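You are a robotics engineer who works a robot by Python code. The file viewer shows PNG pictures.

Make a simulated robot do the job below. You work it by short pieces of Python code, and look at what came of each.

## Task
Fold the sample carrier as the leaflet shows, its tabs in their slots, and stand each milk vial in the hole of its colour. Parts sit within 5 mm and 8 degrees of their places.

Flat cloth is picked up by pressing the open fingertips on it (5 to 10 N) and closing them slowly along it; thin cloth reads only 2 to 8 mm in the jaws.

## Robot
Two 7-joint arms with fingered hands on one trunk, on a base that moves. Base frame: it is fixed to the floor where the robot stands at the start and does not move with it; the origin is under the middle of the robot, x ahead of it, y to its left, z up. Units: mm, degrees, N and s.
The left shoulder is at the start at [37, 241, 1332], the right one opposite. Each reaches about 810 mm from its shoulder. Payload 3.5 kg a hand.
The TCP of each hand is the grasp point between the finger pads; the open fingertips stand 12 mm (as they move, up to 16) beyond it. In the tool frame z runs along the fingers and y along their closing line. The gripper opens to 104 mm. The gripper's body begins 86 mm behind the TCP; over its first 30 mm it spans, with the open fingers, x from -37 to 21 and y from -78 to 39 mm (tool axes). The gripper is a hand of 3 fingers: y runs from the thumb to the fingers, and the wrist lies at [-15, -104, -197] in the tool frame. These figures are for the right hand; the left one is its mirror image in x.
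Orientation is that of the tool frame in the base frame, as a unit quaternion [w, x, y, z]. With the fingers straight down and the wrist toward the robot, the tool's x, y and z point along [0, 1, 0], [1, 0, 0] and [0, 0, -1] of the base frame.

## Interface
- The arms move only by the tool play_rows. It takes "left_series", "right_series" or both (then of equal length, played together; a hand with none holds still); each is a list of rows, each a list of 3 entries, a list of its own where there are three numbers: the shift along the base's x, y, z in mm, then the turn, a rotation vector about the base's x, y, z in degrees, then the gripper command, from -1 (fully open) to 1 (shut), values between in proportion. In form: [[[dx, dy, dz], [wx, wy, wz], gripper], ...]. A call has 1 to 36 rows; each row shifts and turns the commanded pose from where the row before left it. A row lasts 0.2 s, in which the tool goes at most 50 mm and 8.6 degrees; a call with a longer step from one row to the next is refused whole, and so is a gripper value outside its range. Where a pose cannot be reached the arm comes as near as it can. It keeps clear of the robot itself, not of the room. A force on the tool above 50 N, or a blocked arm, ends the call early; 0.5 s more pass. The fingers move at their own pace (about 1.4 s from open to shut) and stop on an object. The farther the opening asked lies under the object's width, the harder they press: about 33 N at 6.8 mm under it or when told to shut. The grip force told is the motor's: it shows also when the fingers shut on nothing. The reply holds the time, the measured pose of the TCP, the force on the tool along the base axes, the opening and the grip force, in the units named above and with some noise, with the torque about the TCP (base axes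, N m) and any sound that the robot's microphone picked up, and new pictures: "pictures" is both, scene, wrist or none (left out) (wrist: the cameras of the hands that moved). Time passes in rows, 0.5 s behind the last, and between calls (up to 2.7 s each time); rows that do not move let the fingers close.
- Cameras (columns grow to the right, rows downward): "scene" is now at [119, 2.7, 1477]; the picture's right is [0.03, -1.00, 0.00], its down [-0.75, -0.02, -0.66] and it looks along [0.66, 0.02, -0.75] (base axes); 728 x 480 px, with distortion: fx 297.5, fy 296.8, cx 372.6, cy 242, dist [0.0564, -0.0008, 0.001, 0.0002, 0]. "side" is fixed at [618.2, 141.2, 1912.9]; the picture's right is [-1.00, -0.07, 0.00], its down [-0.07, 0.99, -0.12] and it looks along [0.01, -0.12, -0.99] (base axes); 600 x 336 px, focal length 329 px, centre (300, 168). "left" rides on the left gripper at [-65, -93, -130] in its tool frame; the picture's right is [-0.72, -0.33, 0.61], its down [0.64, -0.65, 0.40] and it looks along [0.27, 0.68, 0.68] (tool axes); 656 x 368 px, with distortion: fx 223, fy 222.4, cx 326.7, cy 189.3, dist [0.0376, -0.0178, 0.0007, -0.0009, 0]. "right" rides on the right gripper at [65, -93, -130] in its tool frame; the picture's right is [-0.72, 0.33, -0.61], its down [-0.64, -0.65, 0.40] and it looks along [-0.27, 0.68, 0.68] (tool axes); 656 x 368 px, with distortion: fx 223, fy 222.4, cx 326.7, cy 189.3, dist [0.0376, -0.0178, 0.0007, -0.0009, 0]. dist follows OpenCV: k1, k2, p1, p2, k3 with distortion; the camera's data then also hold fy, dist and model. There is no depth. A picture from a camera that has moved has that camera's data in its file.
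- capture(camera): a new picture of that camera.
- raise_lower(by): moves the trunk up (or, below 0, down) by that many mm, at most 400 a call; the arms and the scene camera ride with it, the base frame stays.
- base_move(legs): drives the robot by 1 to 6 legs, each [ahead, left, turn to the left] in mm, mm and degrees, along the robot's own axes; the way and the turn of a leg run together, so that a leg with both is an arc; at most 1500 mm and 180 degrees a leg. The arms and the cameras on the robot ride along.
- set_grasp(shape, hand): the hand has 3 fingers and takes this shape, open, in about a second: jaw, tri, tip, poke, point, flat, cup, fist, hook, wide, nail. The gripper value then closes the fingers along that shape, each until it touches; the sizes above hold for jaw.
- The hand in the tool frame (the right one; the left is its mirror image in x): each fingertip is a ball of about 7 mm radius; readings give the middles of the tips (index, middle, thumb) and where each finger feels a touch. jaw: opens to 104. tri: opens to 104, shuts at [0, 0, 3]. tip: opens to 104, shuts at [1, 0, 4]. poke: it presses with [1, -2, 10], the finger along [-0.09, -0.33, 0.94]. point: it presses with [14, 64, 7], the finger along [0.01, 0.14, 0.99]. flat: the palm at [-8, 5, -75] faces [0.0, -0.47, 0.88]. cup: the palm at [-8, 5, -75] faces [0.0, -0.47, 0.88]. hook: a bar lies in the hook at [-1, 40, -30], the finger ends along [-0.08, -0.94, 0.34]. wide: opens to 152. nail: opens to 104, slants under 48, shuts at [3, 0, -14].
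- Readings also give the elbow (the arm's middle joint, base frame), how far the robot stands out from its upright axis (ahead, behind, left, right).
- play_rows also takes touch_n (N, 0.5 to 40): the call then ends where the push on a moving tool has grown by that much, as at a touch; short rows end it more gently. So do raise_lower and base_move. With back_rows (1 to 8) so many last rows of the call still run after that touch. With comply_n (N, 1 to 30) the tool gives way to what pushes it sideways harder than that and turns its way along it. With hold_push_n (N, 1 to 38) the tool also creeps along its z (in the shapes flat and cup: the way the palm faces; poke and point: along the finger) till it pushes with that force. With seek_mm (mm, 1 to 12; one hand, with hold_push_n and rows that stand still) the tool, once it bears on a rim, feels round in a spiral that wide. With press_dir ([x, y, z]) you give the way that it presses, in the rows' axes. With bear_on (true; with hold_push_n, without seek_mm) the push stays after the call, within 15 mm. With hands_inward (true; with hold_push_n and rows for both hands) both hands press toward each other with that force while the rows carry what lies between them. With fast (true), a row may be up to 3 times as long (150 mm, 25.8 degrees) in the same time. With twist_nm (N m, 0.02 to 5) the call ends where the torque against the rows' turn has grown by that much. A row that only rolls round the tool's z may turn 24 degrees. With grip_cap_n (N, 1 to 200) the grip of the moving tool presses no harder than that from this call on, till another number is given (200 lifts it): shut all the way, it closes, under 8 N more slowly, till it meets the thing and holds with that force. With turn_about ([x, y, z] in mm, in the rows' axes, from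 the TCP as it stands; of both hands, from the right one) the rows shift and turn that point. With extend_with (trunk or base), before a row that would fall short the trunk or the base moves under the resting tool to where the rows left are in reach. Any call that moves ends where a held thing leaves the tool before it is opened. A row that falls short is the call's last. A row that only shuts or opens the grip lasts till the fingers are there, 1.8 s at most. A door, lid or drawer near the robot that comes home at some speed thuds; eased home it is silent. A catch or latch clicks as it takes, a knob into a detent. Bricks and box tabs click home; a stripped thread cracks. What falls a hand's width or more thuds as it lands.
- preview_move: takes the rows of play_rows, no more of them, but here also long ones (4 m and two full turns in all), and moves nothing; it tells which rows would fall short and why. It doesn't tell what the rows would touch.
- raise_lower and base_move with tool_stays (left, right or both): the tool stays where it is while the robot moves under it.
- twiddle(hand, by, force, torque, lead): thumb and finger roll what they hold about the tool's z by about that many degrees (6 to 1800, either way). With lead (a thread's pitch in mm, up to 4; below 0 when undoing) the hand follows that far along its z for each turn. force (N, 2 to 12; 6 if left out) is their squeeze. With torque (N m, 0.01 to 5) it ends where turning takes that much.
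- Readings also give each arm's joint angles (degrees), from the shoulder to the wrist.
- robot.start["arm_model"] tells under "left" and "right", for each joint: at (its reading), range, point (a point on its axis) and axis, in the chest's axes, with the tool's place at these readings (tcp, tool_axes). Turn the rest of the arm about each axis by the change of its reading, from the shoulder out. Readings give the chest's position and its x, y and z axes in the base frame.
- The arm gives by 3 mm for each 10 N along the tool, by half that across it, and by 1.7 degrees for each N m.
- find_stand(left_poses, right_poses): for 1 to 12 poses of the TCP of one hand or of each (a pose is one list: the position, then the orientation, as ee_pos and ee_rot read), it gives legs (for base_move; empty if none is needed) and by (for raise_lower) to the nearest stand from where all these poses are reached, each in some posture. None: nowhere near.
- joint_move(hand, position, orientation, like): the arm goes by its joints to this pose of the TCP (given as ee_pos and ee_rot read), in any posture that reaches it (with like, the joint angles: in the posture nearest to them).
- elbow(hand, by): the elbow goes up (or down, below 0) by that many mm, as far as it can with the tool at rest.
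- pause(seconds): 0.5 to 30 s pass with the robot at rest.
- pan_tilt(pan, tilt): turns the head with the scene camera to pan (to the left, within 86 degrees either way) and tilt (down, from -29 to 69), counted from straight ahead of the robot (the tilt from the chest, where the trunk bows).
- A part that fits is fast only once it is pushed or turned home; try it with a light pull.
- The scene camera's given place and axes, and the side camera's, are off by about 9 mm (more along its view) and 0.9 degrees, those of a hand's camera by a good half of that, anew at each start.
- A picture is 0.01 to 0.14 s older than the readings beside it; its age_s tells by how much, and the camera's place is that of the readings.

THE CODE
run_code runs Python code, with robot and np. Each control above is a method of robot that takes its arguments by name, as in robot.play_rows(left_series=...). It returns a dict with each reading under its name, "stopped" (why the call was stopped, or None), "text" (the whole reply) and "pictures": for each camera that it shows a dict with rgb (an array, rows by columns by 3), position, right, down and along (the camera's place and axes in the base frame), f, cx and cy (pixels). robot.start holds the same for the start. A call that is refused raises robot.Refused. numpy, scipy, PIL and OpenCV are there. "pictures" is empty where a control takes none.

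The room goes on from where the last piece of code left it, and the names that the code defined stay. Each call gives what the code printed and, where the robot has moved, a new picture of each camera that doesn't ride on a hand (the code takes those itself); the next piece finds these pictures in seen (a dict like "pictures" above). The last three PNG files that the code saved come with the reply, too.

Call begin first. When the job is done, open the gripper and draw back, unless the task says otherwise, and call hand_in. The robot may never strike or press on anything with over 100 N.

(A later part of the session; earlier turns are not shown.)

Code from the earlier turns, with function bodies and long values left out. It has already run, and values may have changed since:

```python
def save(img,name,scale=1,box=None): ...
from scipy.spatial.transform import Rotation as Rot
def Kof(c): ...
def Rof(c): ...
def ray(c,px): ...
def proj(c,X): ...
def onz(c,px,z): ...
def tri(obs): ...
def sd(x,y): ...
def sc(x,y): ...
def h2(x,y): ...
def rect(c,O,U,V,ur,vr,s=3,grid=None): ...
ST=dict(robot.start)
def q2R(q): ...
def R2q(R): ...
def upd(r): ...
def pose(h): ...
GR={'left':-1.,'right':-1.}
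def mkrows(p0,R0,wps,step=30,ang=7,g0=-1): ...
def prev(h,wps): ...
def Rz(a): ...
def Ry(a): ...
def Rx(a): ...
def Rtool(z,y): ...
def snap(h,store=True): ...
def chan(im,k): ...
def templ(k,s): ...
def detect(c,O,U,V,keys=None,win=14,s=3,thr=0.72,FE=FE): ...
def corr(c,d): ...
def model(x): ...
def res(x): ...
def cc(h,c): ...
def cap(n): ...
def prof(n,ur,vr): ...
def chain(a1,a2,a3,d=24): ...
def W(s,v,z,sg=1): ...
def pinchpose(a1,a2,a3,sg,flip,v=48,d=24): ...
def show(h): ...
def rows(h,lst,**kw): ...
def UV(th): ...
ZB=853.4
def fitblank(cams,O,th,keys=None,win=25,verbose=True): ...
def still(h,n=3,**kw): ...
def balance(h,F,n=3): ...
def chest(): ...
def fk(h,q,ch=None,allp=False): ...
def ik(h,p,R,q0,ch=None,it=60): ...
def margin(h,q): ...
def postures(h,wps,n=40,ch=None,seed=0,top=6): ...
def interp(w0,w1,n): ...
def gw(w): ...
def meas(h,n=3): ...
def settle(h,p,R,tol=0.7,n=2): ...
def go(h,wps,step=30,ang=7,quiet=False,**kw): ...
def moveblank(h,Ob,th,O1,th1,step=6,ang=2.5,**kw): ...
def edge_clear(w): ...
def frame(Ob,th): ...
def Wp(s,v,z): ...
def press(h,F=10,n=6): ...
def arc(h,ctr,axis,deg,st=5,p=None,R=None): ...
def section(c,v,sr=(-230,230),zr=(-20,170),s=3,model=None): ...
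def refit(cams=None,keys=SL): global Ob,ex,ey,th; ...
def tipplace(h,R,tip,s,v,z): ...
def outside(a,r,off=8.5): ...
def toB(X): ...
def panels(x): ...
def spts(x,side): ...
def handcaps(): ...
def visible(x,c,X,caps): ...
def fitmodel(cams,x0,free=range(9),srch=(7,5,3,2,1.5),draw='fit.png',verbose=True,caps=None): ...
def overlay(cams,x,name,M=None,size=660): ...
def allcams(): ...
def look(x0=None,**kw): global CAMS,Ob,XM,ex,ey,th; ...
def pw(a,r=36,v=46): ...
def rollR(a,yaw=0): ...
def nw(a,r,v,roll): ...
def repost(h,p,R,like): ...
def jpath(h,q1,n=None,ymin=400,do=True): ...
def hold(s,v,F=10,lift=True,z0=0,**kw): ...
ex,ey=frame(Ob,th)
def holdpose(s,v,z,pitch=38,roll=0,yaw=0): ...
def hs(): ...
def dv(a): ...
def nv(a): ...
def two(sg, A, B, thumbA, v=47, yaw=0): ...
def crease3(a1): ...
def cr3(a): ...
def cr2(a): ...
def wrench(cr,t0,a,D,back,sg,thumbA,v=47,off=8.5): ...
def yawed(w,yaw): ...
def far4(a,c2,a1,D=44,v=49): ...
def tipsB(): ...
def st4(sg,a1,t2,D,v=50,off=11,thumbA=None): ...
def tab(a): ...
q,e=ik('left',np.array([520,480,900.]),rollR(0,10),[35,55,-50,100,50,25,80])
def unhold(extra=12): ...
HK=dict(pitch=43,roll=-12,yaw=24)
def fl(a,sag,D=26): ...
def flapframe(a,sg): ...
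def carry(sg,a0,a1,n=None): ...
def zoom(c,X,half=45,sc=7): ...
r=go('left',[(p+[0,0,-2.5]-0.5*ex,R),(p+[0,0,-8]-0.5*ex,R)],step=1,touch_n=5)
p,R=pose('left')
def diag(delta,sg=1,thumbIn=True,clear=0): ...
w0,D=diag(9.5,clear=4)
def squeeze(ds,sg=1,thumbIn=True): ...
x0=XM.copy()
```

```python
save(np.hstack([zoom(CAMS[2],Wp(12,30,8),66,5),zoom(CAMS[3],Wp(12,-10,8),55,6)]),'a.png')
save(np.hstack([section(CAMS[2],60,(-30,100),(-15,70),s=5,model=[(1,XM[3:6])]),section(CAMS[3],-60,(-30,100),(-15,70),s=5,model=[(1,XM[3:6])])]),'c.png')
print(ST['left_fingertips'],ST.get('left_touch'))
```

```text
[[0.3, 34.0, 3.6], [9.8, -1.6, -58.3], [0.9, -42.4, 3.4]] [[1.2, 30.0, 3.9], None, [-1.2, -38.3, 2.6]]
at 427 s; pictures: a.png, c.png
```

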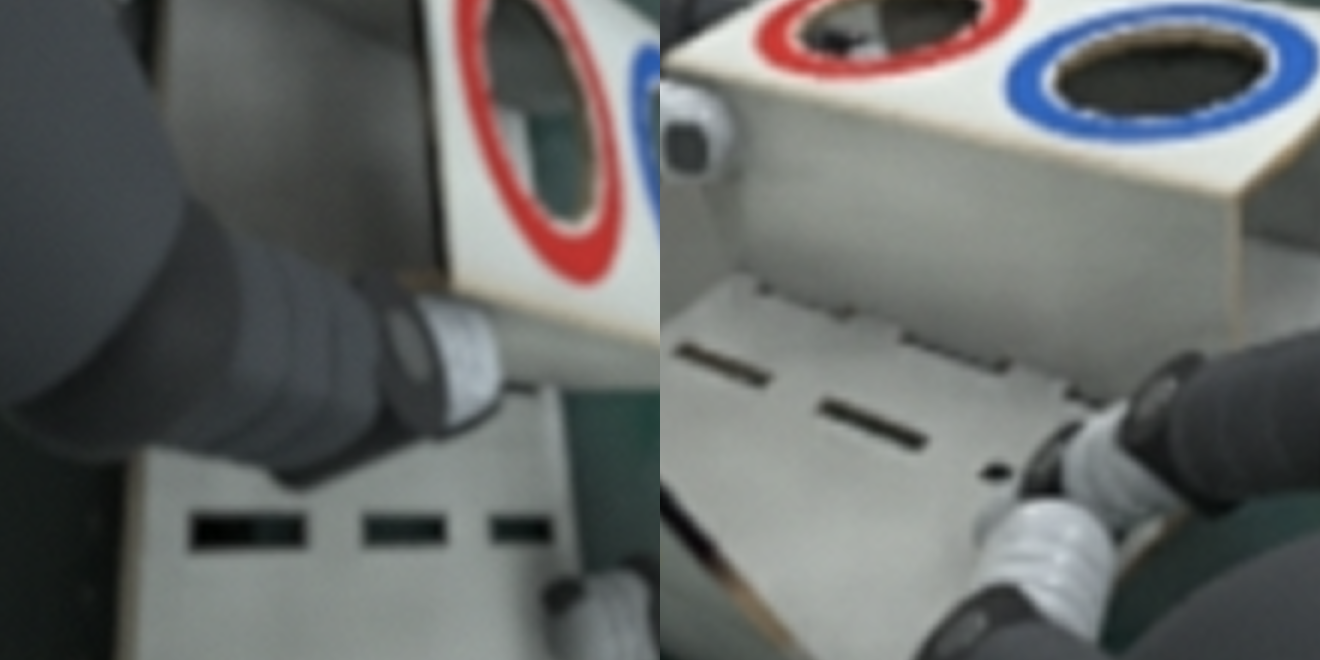

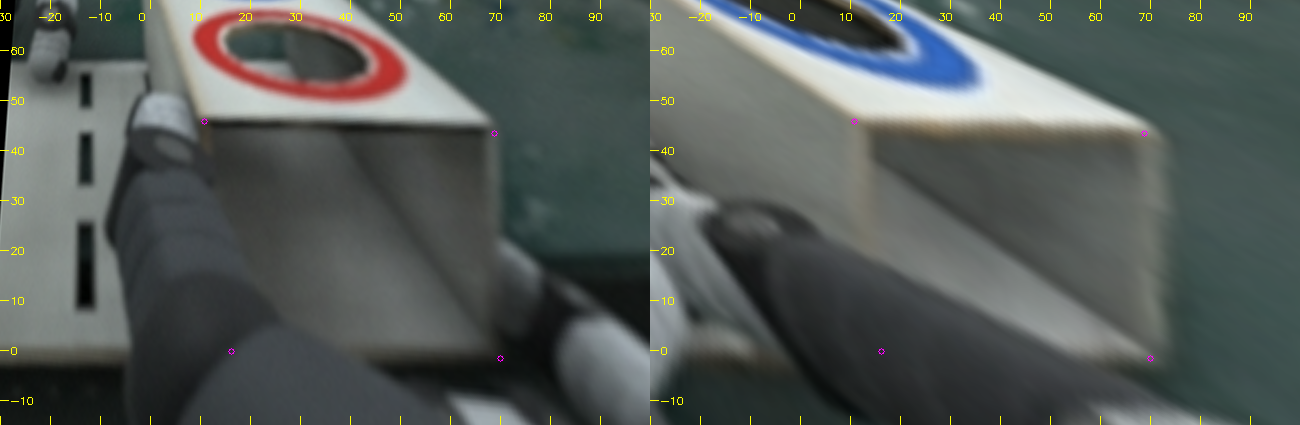

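```python
squeeze([-3,5,12])
p,R=pose('left');go('left',[(p-1*ex,R,gw(84))]);still('left',3)
p,R=pose('left');go('left',[(p+50*ey,R)],step=6)
CAMS=allcams()
best=None
for g in ([99,79,99],[86,55,92],[88,65,92]):
    x0=XM.copy();x0[3:6]=g;x=fitmodel(CAMS,x0,draw=None,srch=(10,7,5,3,2,1.5))
save(np.hstack([section(CAMS[2],60,(-30,100),(-15,110),s=5),section(CAMS[3],-60,(-30,100),(-15,110),s=5)]),'c.png')
```

```text
-3 w 63.9 cmd 64.2 gf 2.1 F [2.1, 1.4, 1.1] T [0.03, -0.1, -0.01] []
5 w 68.1 cmd 68.4 gf 0.0 F [1.2, 1.2, 1.3] T [-0.03, -0.03, 0.02] []
12 w 69.1 cmd 72.0 gf 0.1 F [1.0, 0.3, 0.1] T [0.0, -0.06, 0.02] []
left t 431.1 p [567.  329.5 873.5] F [ 0.8 -0.1 -0.3] T [0.01, 0.01, -0.02] w 85.9 gf 0.0 J [ 58  48 -72 105  43  -4 122] elb [256 714 951] stop None
left t 431.9 p [567.1 329.5 873.6] F [-0.7 -0.1  0.5] T [0.01, -0.02, -0.01] w 86.2 gf 0.1 J [ 58  48 -72 105  43  -4 122] elb [256 714 951] stop None
left t 434.1 p [562.7 378.7 874.6] F [ 0.7 -0.4 -0.1] T [-0.03, 0.0, -0.02] w 86.2 gf 0.0 J [ 68  56 -85 104  46   6 125] elb [247 741 995] stop None
fit [ 534.1  275.3 -174.4   83.1   96.2   93.    71.5    3.1   73.8] sd [0.2 0.1 0.1 0.5 0.6 0.7 0.3 0.5 0.3] n [126, 147, 53, 125] med 0.26
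fit [ 534.1  274.8 -174.7   87.7   64.5   96.5   71.6    3.1   73.7] sd [0.2 0.1 0.1 0.4 0.5 0.5 0.3 0.6 0.3] n [161, 156, 59, 136] med 0.25
fit [ 534.1  274.8 -174.7   87.7   64.5   96.5   71.6    3.    73.7] sd [0.2 0.1 0.1 0.4 0.5 0.5 0.3 0.5 0.3] n [161, 156, 59, 135] med 0.25
at 434 s; pictures: scene, side, c.png
```

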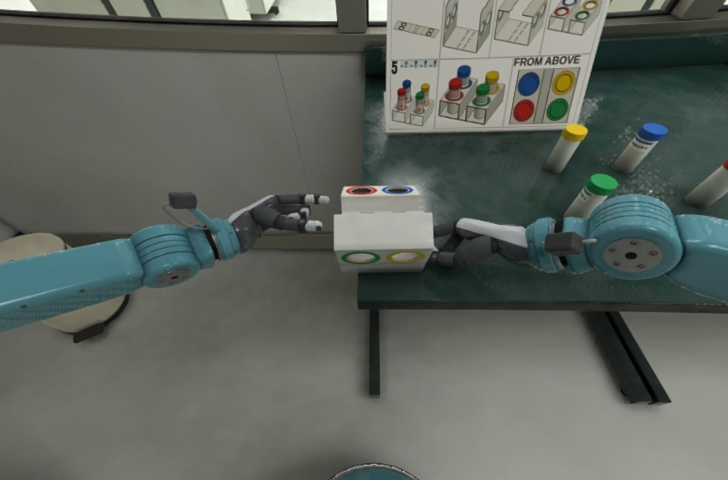

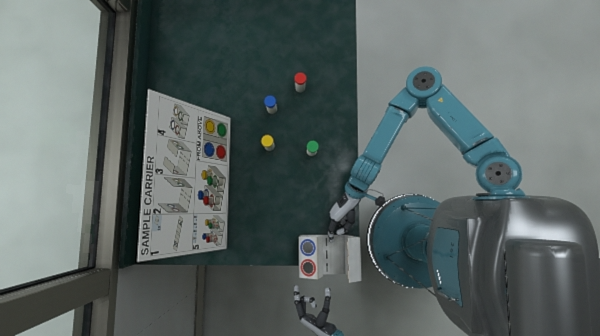

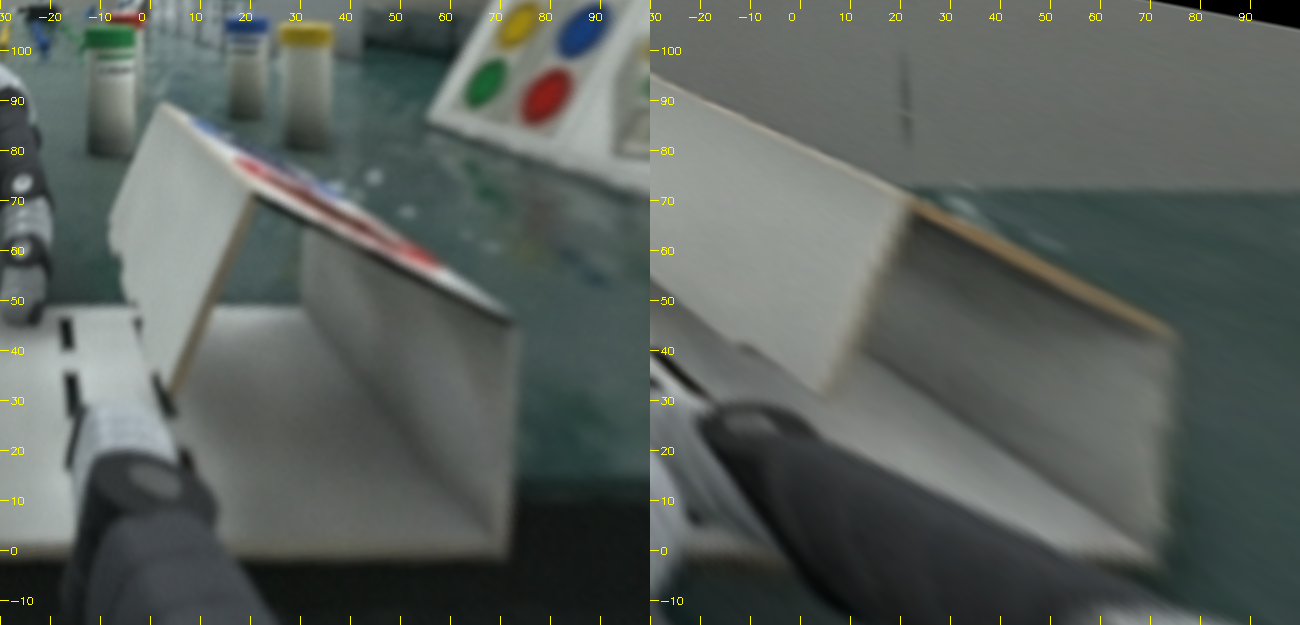

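```python
XM=x;Ob=np.r_[XM[:2],ZB];th=XM[2];ex,ey=frame(Ob,th)
def revw(a,sg=1,thumbOut=True,r0=8,r1=33,cl=0,v=49):
    c3=cr3(a);t3=sum(a)
    A=c3+r0*dv(t3)-(8.5+cl)*nv(t3);B=c3+r1*dv(t3)+(8.5+cl)*nv(t3)
    return two(sg,A,B,thumbOut,v=v)
a=XM[3:6].copy()
ent,D=revw(a,r0=11,r1=30,cl=3.2);w0,D0=revw(a);print(D,D0)
seq=[revw((a[0],a[1],t))[0][:2] for t in np.arange(a[2],51,-3)]
print(prev('left',[(ent[0]+50*ey,ent[1]),ent[:2],seq[0],seq[-1]]))
go('left',[(ent[0]+50*ey,ent[1],ent[2])],step=10,ang=4);still('left',3);print(ST['left_fingertips'])
look(XM,draw=None);a=XM[3:6].copy()
ent,D=revw(a,r0=11,r1=30,cl=3.2);seq=[revw((a[0],a[1],t))[0][:2] for t in np.arange(a[2],54,-3)]
go('left',[(ent[0]+25*ey,ent[1])],step=6,quiet=True)
go('left',[ent[:2]],step=4,touch_n=3)
go('left',seq,step=3,ang=3.5)
x0=XM.copy();x0[3:6]=[a[0]-3,a[1]-5,68];look(x0,srch=(12,8,5,3,2,1.5));tipsB();hs()
```

```text
30.142329040736076 30.232432915661963
left hand would fall short: row 3, 4 (row 3: joint 3, 7 at its end (1 is at the shoulder); short by 2.0 mm and 11.0 degrees; another posture of the arm reaches the last pose; with extend_with the robot looks for a place from which the rows are in reach)
left fingertips at the last pose, as now bent (base frame): [[505.0, 321.0, 872.0], [520.0, 374.0, 922.0], [557.0, 327.0, 957.0]]
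left t 436.5 p [538.8 378.3 903.4] F [ 0.4 -0.3  0.6] T [-0.01, 0.01, 0.04] w 12.1 gf 0.0 J [ 126   45 -147  111   58   15  172] elb [ 309  713 1169] stop None
left t 437.2 p [538.8 378.2 903.3] F [-0.2  0.7  1.1] T [0.0, -0.04, 0.0] w 13.3 gf 0.2 J [ 126   45 -147  111   58   15  171] elb [ 309  713 1169] stop None
[[0.0, 14.7, 3.7], [9.1, -3.4, -46.8], [0.3, -14.5, 3.1]]
fit [ 534.3  274.5 -174.7   84.6   68.2   92.7   71.7    2.7   74. ] sd [0.2 0.1 0.1 0.4 0.5 0.8 0.4 0.6 0.3] n [162, 158, 113, 137] med 0.28
   >> ['left hand out of reach, approached as far as the arm can: row 4 (row 4: joint 3, 7 at its end (1 is at the shoulder); short by 4.0 mm and 2.0 degrees)']
left t 441.1 p [543.5 326.6 902.8] F [-0.1  0.1 -0.1] T [0.03, 0.0, 0.01] w 13.3 gf 0.1 J [ 126   36 -144  110   67   12  173] elb [ 335  676 1179] stop None
left t 444.9 p [528.8 314.4 898.8] F [0.9 0.7 0.7] T [0.0, 0.03, -0.04] w 13.4 gf 0.2 J [ 127   34 -146  114   79   10  172] elb [ 340  669 1190] stop None
fit [ 533.6  273.7 -174.6   85.3   60.9   86.1   71.9    2.6   73.9] sd [0.2 0.1 0.1 0.3 0.5 0.5 0.4 0.6 0.3] n [156, 153, 108, 132] med 0.26
tips [array([ 3.7, 37.6, 31.4]), array([-5.3, 37.5, 59.2])]
holder at [-26.9 -44.6   5.1] [13.1, 61.6, 0.9] [-0.1 -2.4 14.4] cam [-139. -147.  149.]
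at 445 s; pictures: scene, side, fit.png
```

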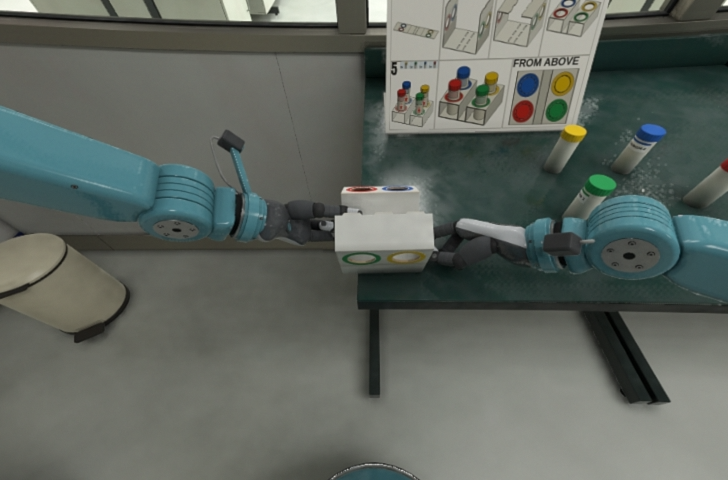

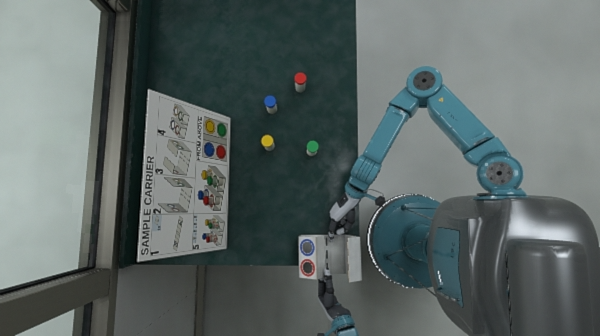

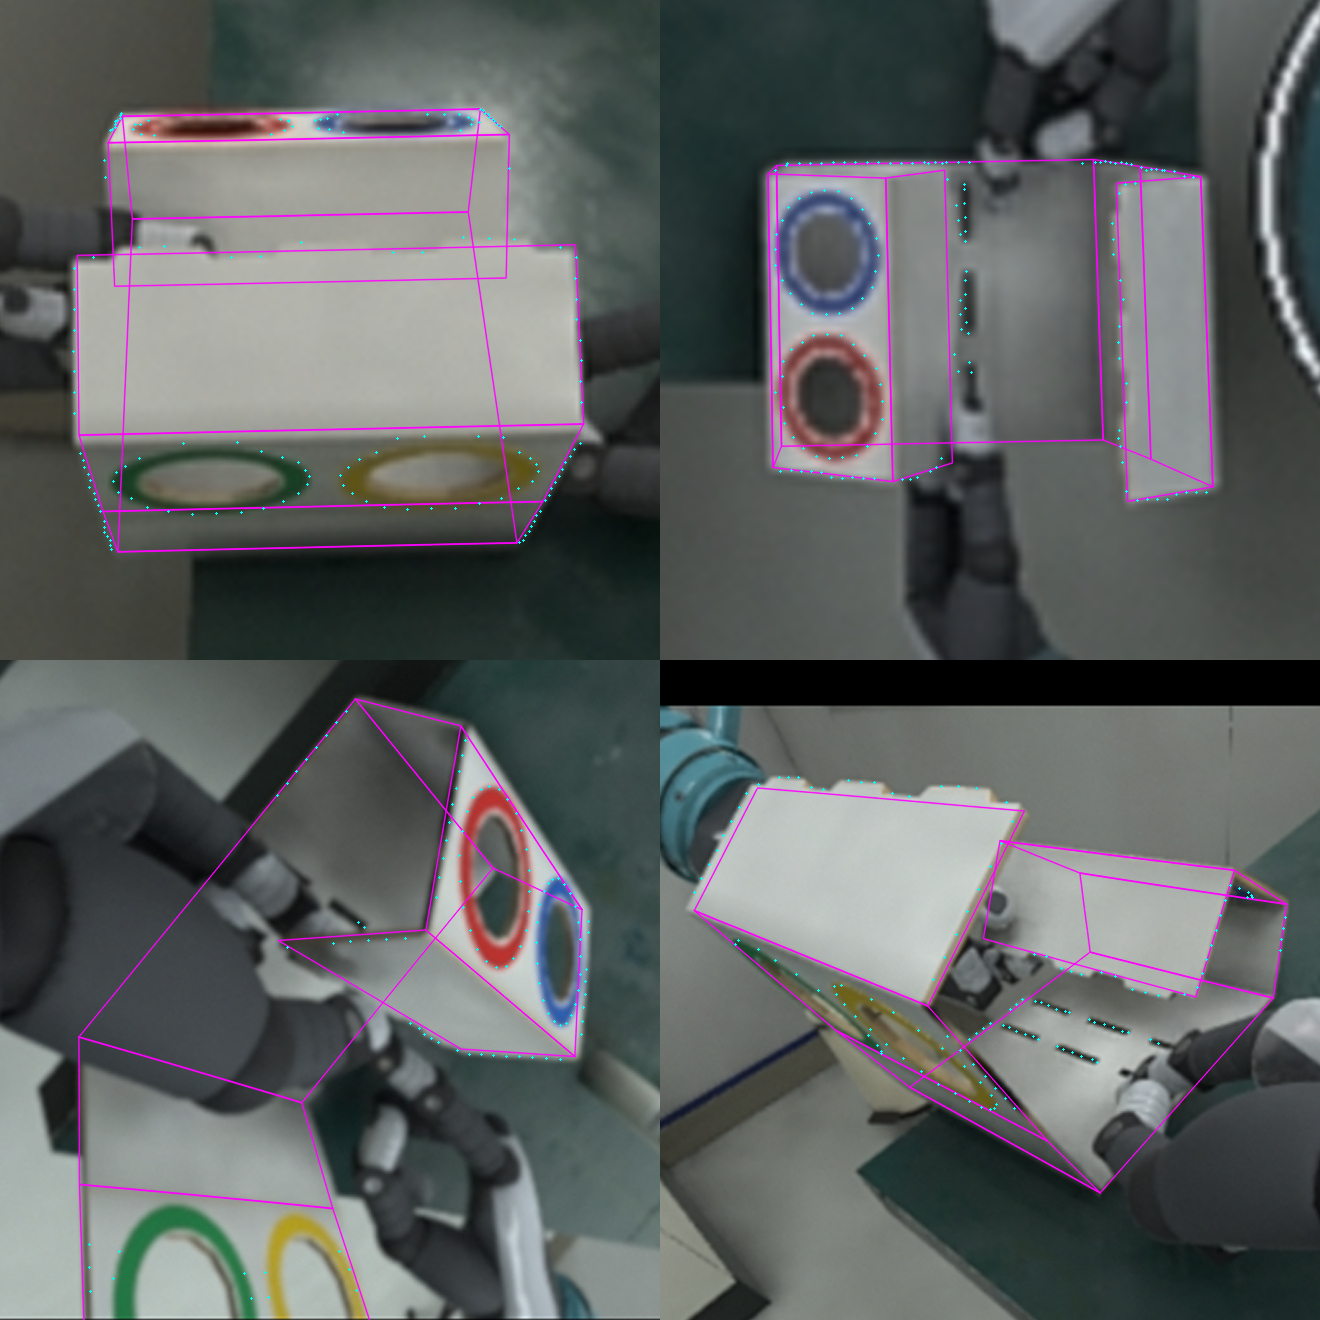

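```python
p,R=pose('left')
go('left',[(p+8*ex+10*ey+[0,0,2],R),(p+10*ex+30*ey+[0,0,2],R),(p+10*ex+75*ey,R)],step=6)
p,R=pose('left');assert toB(p)[1]>90
unhold()
go('left',[([550,480,920],R)],step=20)
a=np.array([86,64,92.]);ent,D=revw(a,r0=11,r1=30,cl=3.2)
q,e=ik('left',ent[0]+150*ey+[0,0,20],ent[1],[75,45,-65,85,-65,60,-80]);print(q,e)
jpath('left',q,ymin=390)
x0=XM.copy();x0[3:6]=a;look(x0)
```

```text
>> ['left hand out of reach, approached as far as the arm can: row 3 (row 3: joint 3, 7 at its end (1 is at the shoulder); short by 7.0 mm and 1.0 degrees)']
left t 445.7 p [530.5 320.4 899.8] F [ 0.2  0.4 -0.7] T [0.0, 0.01, -0.05] w 13.4 gf 0.0 J [ 127   34 -146  114   80   11  171] elb [ 337  668 1188] stop None
Traceback (most recent call last):
  File "code84", line 4, in <module>
    p,R=pose('left');assert toB(p)[1]>90
                            ^^^^^^^^^^^^
AssertionError
at 446 s; pictures: scene, side
```

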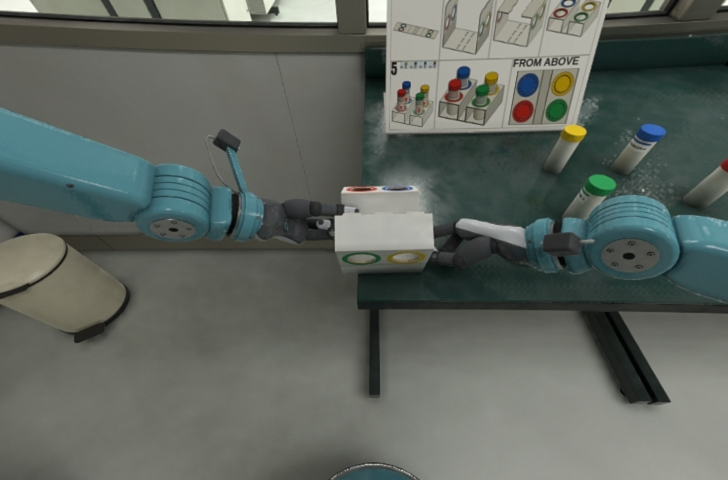

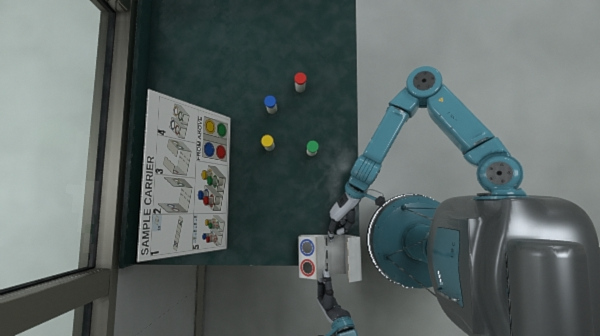

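```python
def okprev(h,w):
    t=prev(h,w);ok=t.startswith('every row')
    if not ok: print(t)
    return ok
p,R=pose('left');Q=lambda a:Rot.from_rotvec(-ey*a,degrees=True).as_matrix()
w=[(p+5*ex+5*ey+[0,0,2],Q(12)@R),(p+8*ex+25*ey+[0,0,3],Q(18)@R),(p+8*ex+75*ey+[0,0,3],Q(25)@R)]
assert okprev('left',w)
go('left',w,step=6,ang=4)
p,R=pose('left');assert toB(p)[1]>90
unhold()
go('left',[([550,480,920],Q(20)@R)],step=20)
a=np.array([86,64,92.]);ent,D=revw(a,r0=11,r1=30,cl=3.2)
q,e=ik('left',ent[0]+150*ey+[0,0,20],ent[1],[75,45,-65,85,-65,60,-80]);print(q,e)
jpath('left',q,ymin=390)
x0=XM.copy();x0[3:6]=a;look(x0)
```

```text
left t 449.3 p [533.3 393.7 902.9] F [ 1.9 -0.8  0.1] T [-0.02, 0.02, 0.0] w 13.4 gf 0.1 J [ 100   62 -116  117   71    0  137] elb [ 248  766 1083] stop None
holder at [-28.3 -45.3  15.2] [13.1, 62.5, 0.5] [ 0.2 -0.2 -0.5] cam [-136. -145.  165.]
left t 453.8 p [549.3 480.7 921.5] F [-0.1 -0.6  0.3] T [-0.01, -0.01, -0.01] w 13.4 gf 0.0 J [ 109   68 -130  107   50   22  141] elb [ 219  780 1098] stop None
[ 64.46  68.66 -58.78 104.82 -59.38  48.92 -85.24] 0.03836401318792664
swept [389. 444. 886.] [ 554.  630. 1038.]
left t 461.1 p [530.1 476.7 926.7] F [-0.3  0.6 -0.2] T [0.01, 0.0, 0.0] w 13.4 gf 0.0 J [ 63  68 -57 105 -60  49 -85] elb [ 194  776 1029] stop None
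fit [ 532.9  270.  -174.7   85.9   60.2   86.    73.2   -0.4   76.3] sd [0.2 0.1 0.1 0.5 0.7 0.7 0.5 0.8 0.4] n [152, 175, 205, 87] med 0.28
at 461 s; pictures: scene, side, fit.png
```

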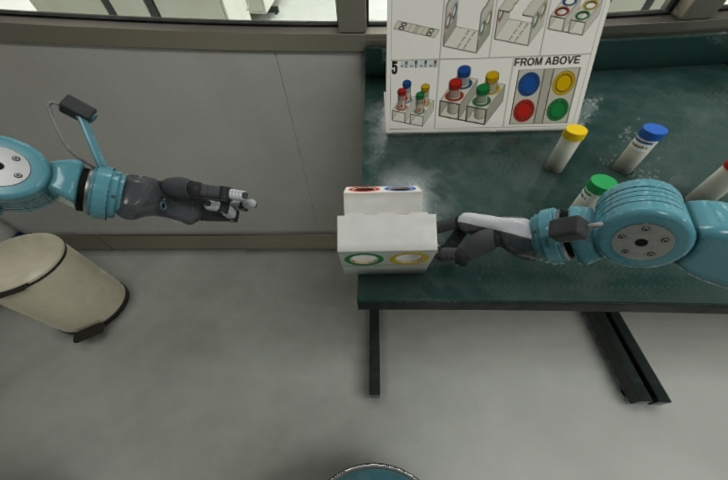

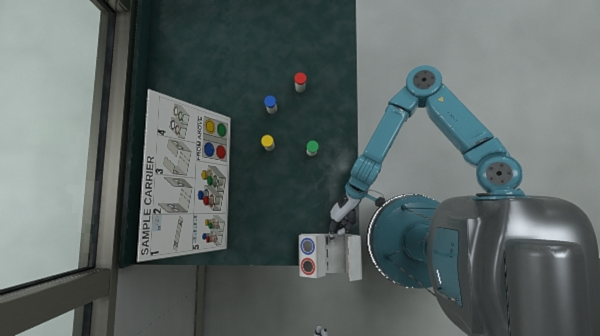

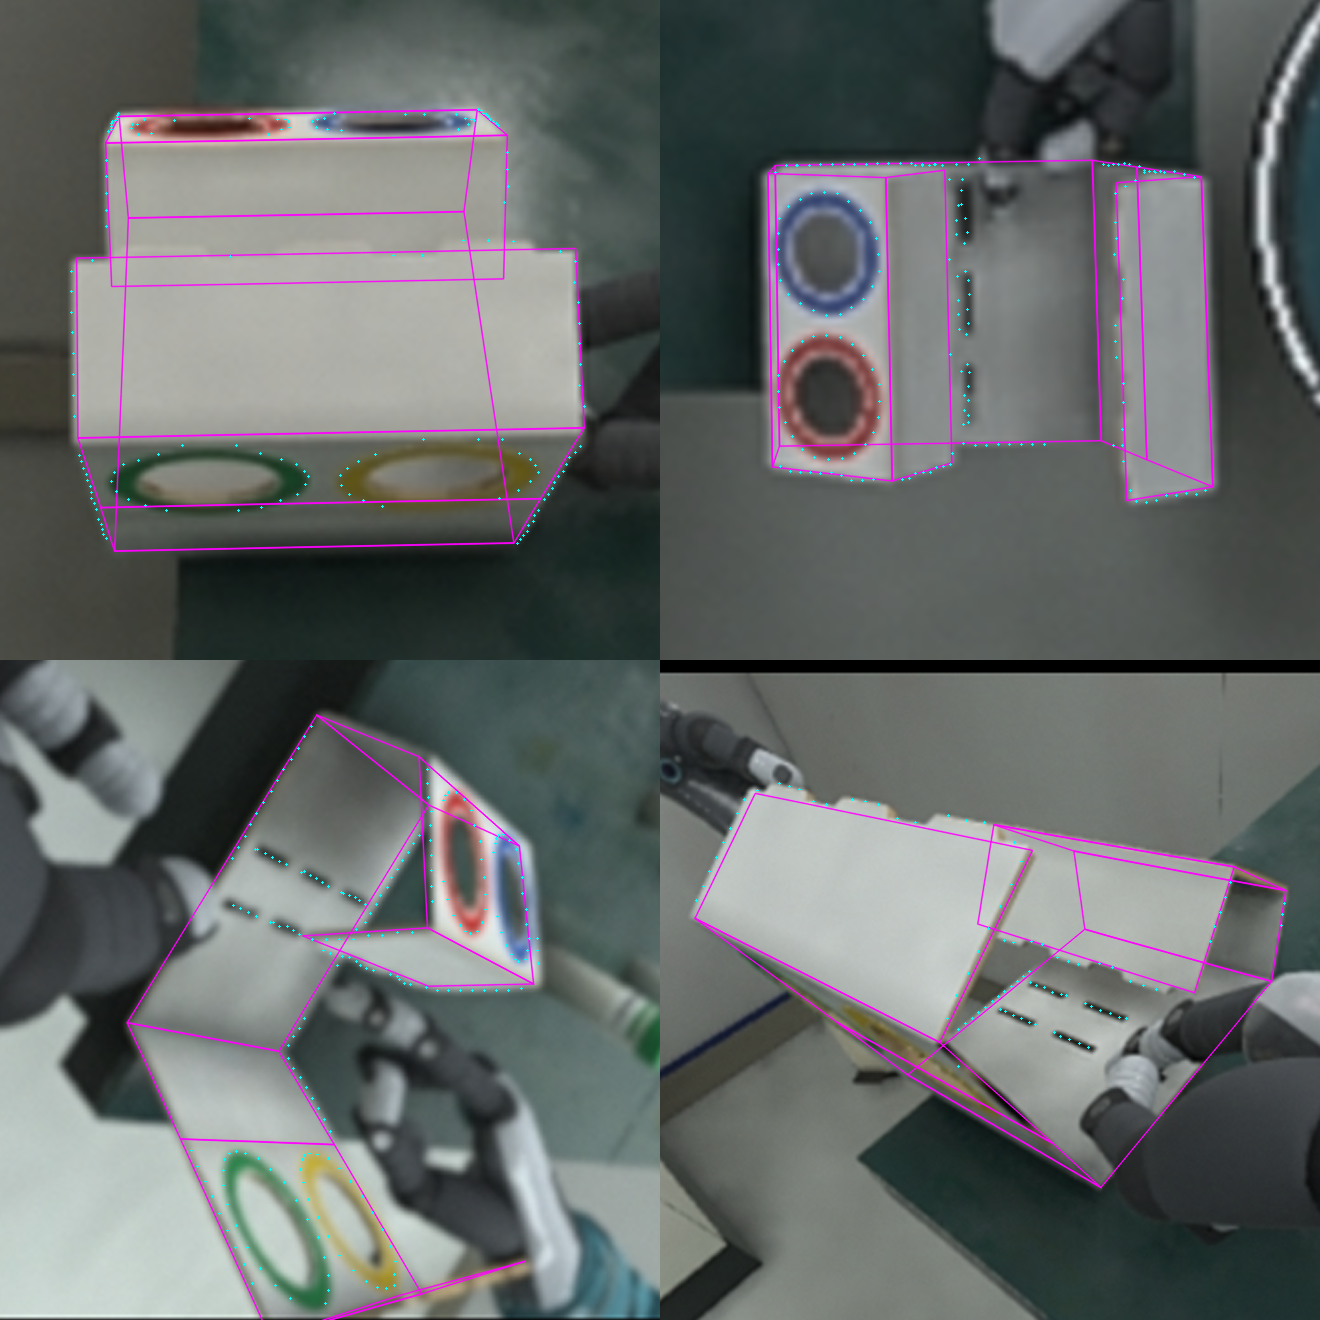

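```python
a=XM[3:6].copy();ent,D=revw(a,r0=11,r1=30,cl=3.2)
go('left',[(ent[0]+50*ey,ent[1])],step=12,ang=4)
hold(-27,-42,F=12,lift=False,**HK)
look(XM,draw=None);a=XM[3:6].copy()
ent,D=revw(a,r0=11,r1=30,cl=3.2);seq=[revw((a[0]-3*f,a[1]+3*f,a[2]+(54-a[2])*f))[0][:2] for f in np.linspace(0,1,12)]
assert okprev('left',[(ent[0]+25*ey,ent[1]),ent[:2],seq[0],seq[6],seq[-1]])
go('left',[(ent[0]+25*ey,ent[1])],step=6,quiet=True)
go('left',[ent[:2]],step=4,touch_n=3)
go('left',seq,step=3,ang=3.5)
x0=XM.copy();x0[3:6]=[a[0]-4,a[1]-2,64];look(x0,srch=(12,8,5,3,2,1.5));tipsB();hs()
```

```text
left t 463.3 p [534.5 372.5 913.1] F [-0.2 -0.5 -0.3] T [0.0, 0.04, 0.0] w 13.4 gf 0.0 J [ 70  54 -64 107 -74  49 -59] elb [ 261  739 1008] stop None
right t 466.7 p [455.7 195.1 855.2] F [-0.6  0.7 11.8] T [0.41, -0.72, 0.06] w 0.0 gf 0.1 J [ 70  62 -77 126  71 -34  64] elb [ 293 -228 1020] stop None
holder at [-23.9 -39.6   6. ] [15.9, 64.2, -0.3] [-0.6  0.7 11.8] cam [-144. -136.  148.]
fit [ 535.   272.4 -174.8   84.    60.9   86.6   70.2    4.5   75.1] sd [0.2 0.1 0.1 0.4 0.5 0.6 0.3 0.4 0.2] n [113, 175, 111, 136] med 0.26
left t 469.7 p [544.1 327.5 914.3] F [-0.2  0.4  0.4] T [-0.01, 0.01, -0.03] w 13.4 gf 0.0 J [ 72  47 -67 106 -81  48 -52] elb [288 715 998] stop None
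left t 473.6 p [539.9 324.5 923.6] F [-0.2 -1.3  0.4] T [0.0, -0.08, -0.01] w 15.1 gf 8.7 J [ 78  36 -66  81 -52  77 -35] elb [ 336  672 1003] stop None
fit [ 534.8  272.3 -174.7   83.6   63.9   49.2   70.7    4.1   74.6] sd [0.2 0.1 0.1 0.3 0.4 0.6 0.3 0.4 0.2] n [135, 149, 133, 149] med 0.26
tips [array([ 7. , 49.2, 62.5]), array([15. , 49.1, 79.5])]
holder at [-26.5 -42.6   5.9] [14.0, 62.9, -1.1] [ 2.3  3.9 11.3] cam [-145. -138.  149.]
at 474 s; pictures: scene, side, fit.png
```

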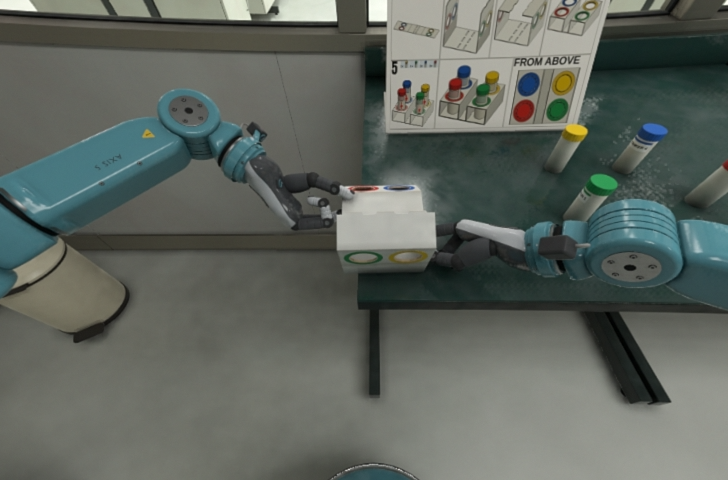

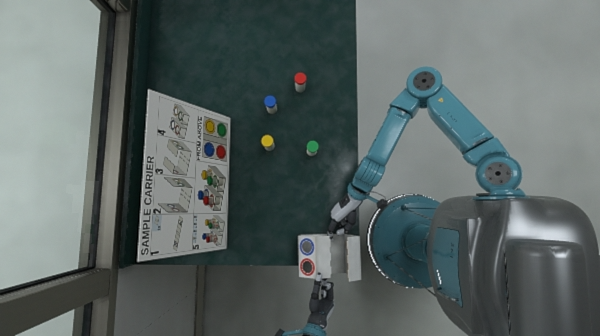

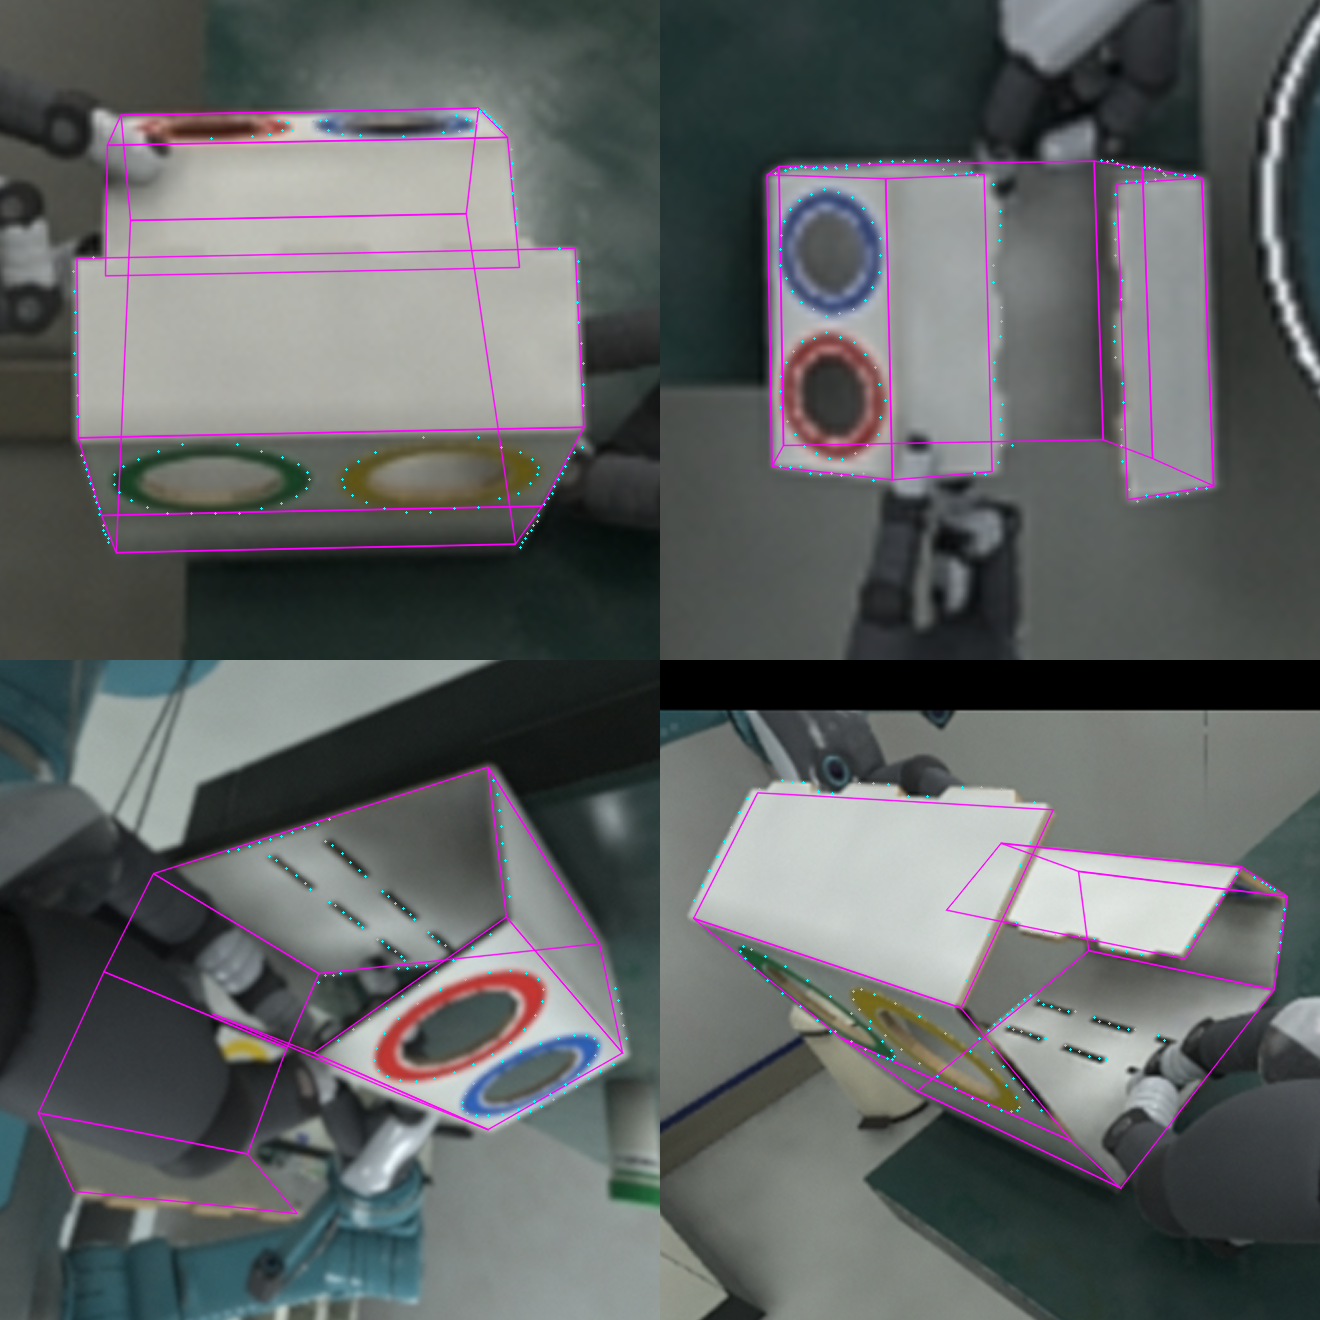

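```python
a=XM[3:6].copy()
def fork(a,sg=1,thumbOut=True,rp=29,half=16,v=49):
    c3=cr3(a);t3=sum(a);m=c3+rp*dv(t3)
    return two(sg,m-half*nv(t3),m+half*nv(t3),thumbOut,v=v)[0]
p,R=pose('left');rows('left',[[[0,0,0],[0,0,0],gw(22)]]*3)
w=fork((a[0],a[1]-2,62));w1=fork((a[0],a[1]-2,60),rp=18)
fin=fork((90,90,90))
assert okprev('left',[w1[:2],w[:2],fork((88,78,80))[:2],fin[:2]])
go('left',[w1[:2],w[:2]],step=4,ang=4)
x0=XM.copy();x0[3:6]=[a[0],a[1]-2,63];look(x0,srch=(12,8,5,3,2,1.5));tipsB();hs()
```

```text
left t 475.7 p [539.8 324.8 923.4] F [ 1.1  0.5 -0.3] T [-0.02, 0.01, -0.01] w 20.7 gf 0.0 J [ 78  36 -66  81 -52  77 -34] elb [ 330  668 1002] stop None
left t 480.0 p [533.  325.  915.6] F [-0.3  0.3 -0.4] T [0.0, 0.01, 0.03] w 20.3 gf 0.0 J [ 69  51 -68 114 -96  38 -51] elb [270 728 993] stop None
fit [ 532.8  271.5 -174.5   83.3   57.8   65.8   72.6    2.3   75. ] sd [0.2 0.1 0.1 0.4 0.5 0.6 0.3 0.5 0.3] n [108, 145, 90, 143] med 0.24
tips [array([13.6, 49.2, 46. ]), array([-3.8, 50. , 79.4])]
holder at [-26.8 -42.9   6.4] [13.6, 61.8, 0.1] [-0.8  1.2 12.4] cam [-145. -138.  150.]
at 480 s; pictures: scene, side, fit.png
```

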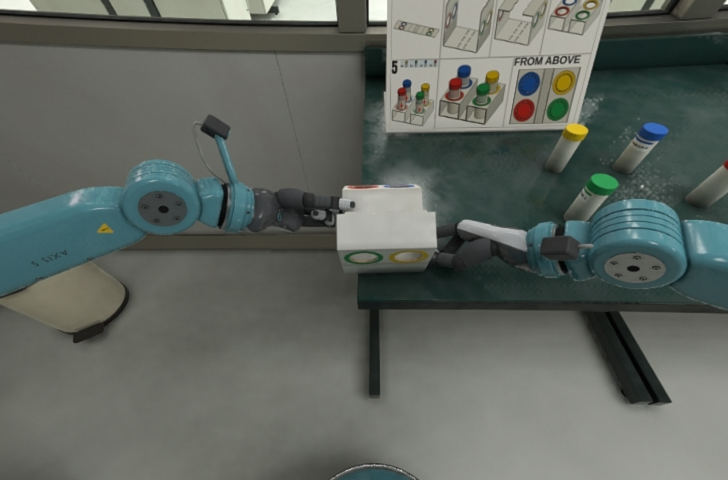

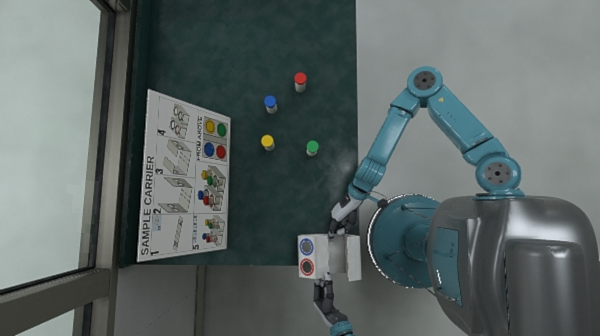

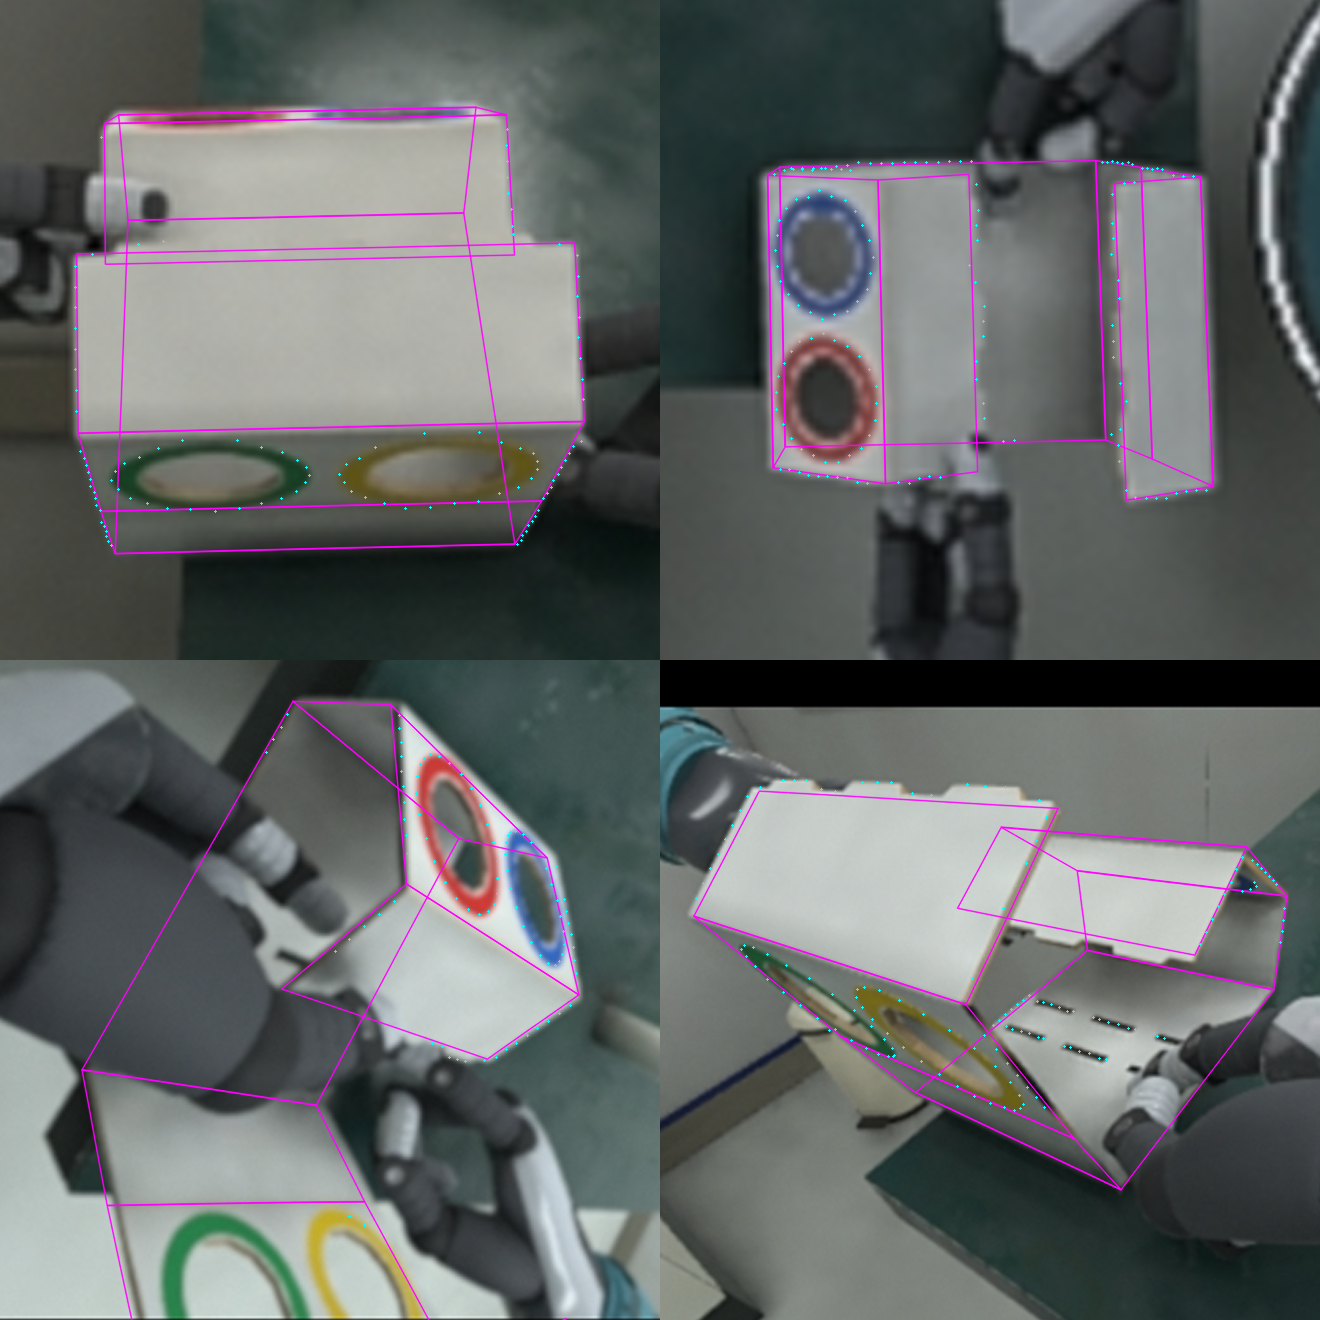

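```python
print(XM)
show('left');show('right')
```

```text
[ 532.8   271.46 -174.49   83.32   57.85   65.78   72.63    2.26   75.03]
left t 480.0 p [533.  325.  915.6] F [-0.3  0.3 -0.4] T [0.0, 0.01, 0.03] w 20.3 gf 0.0 J [ 69  51 -68 114 -96  38 -51] elb [270 728 993] stop None
right t 480.0 p [455.3 194.9 857.2] F [-0.8  1.2 12.4] T [0.44, -0.7, 0.05] w 95.9 gf 0.0 J [ 70  62 -76 127  71 -34  64] elb [ 292 -227 1018] stop None
at 480 s; pictures: none, as the robot has not moved
```

```python
look(draw='fit.png');print(XM.round(1),tab(XM[3:6]));tipsB();hs()
save(CAMS[2]['rgb'] if isinstance(CAMS,list) else CAMS['left']['rgb'],'l.png',2)
print(type(CAMS))
```

```text
fit [ 532.8  271.4 -174.5   83.3   57.9   65.8   72.6    2.3   75. ] sd [0.2 0.1 0.1 0.4 0.5 0.6 0.3 0.5 0.3] n [108, 146, 90, 143] med 0.24
[ 532.8  271.4 -174.5   83.3   57.9   65.8   72.6    2.3   75. ] [-11.4  58.4]
tips [array([13.6, 49.2, 46. ]), array([-3.8, 50. , 79.4])]
holder at [-26.8 -42.9   6.4] [13.6, 61.8, 0.1] [-0.8  1.2 12.4] cam [-145. -138.  150.]
<class 'list'>
at 480 s; pictures: fit.png, l.png
```

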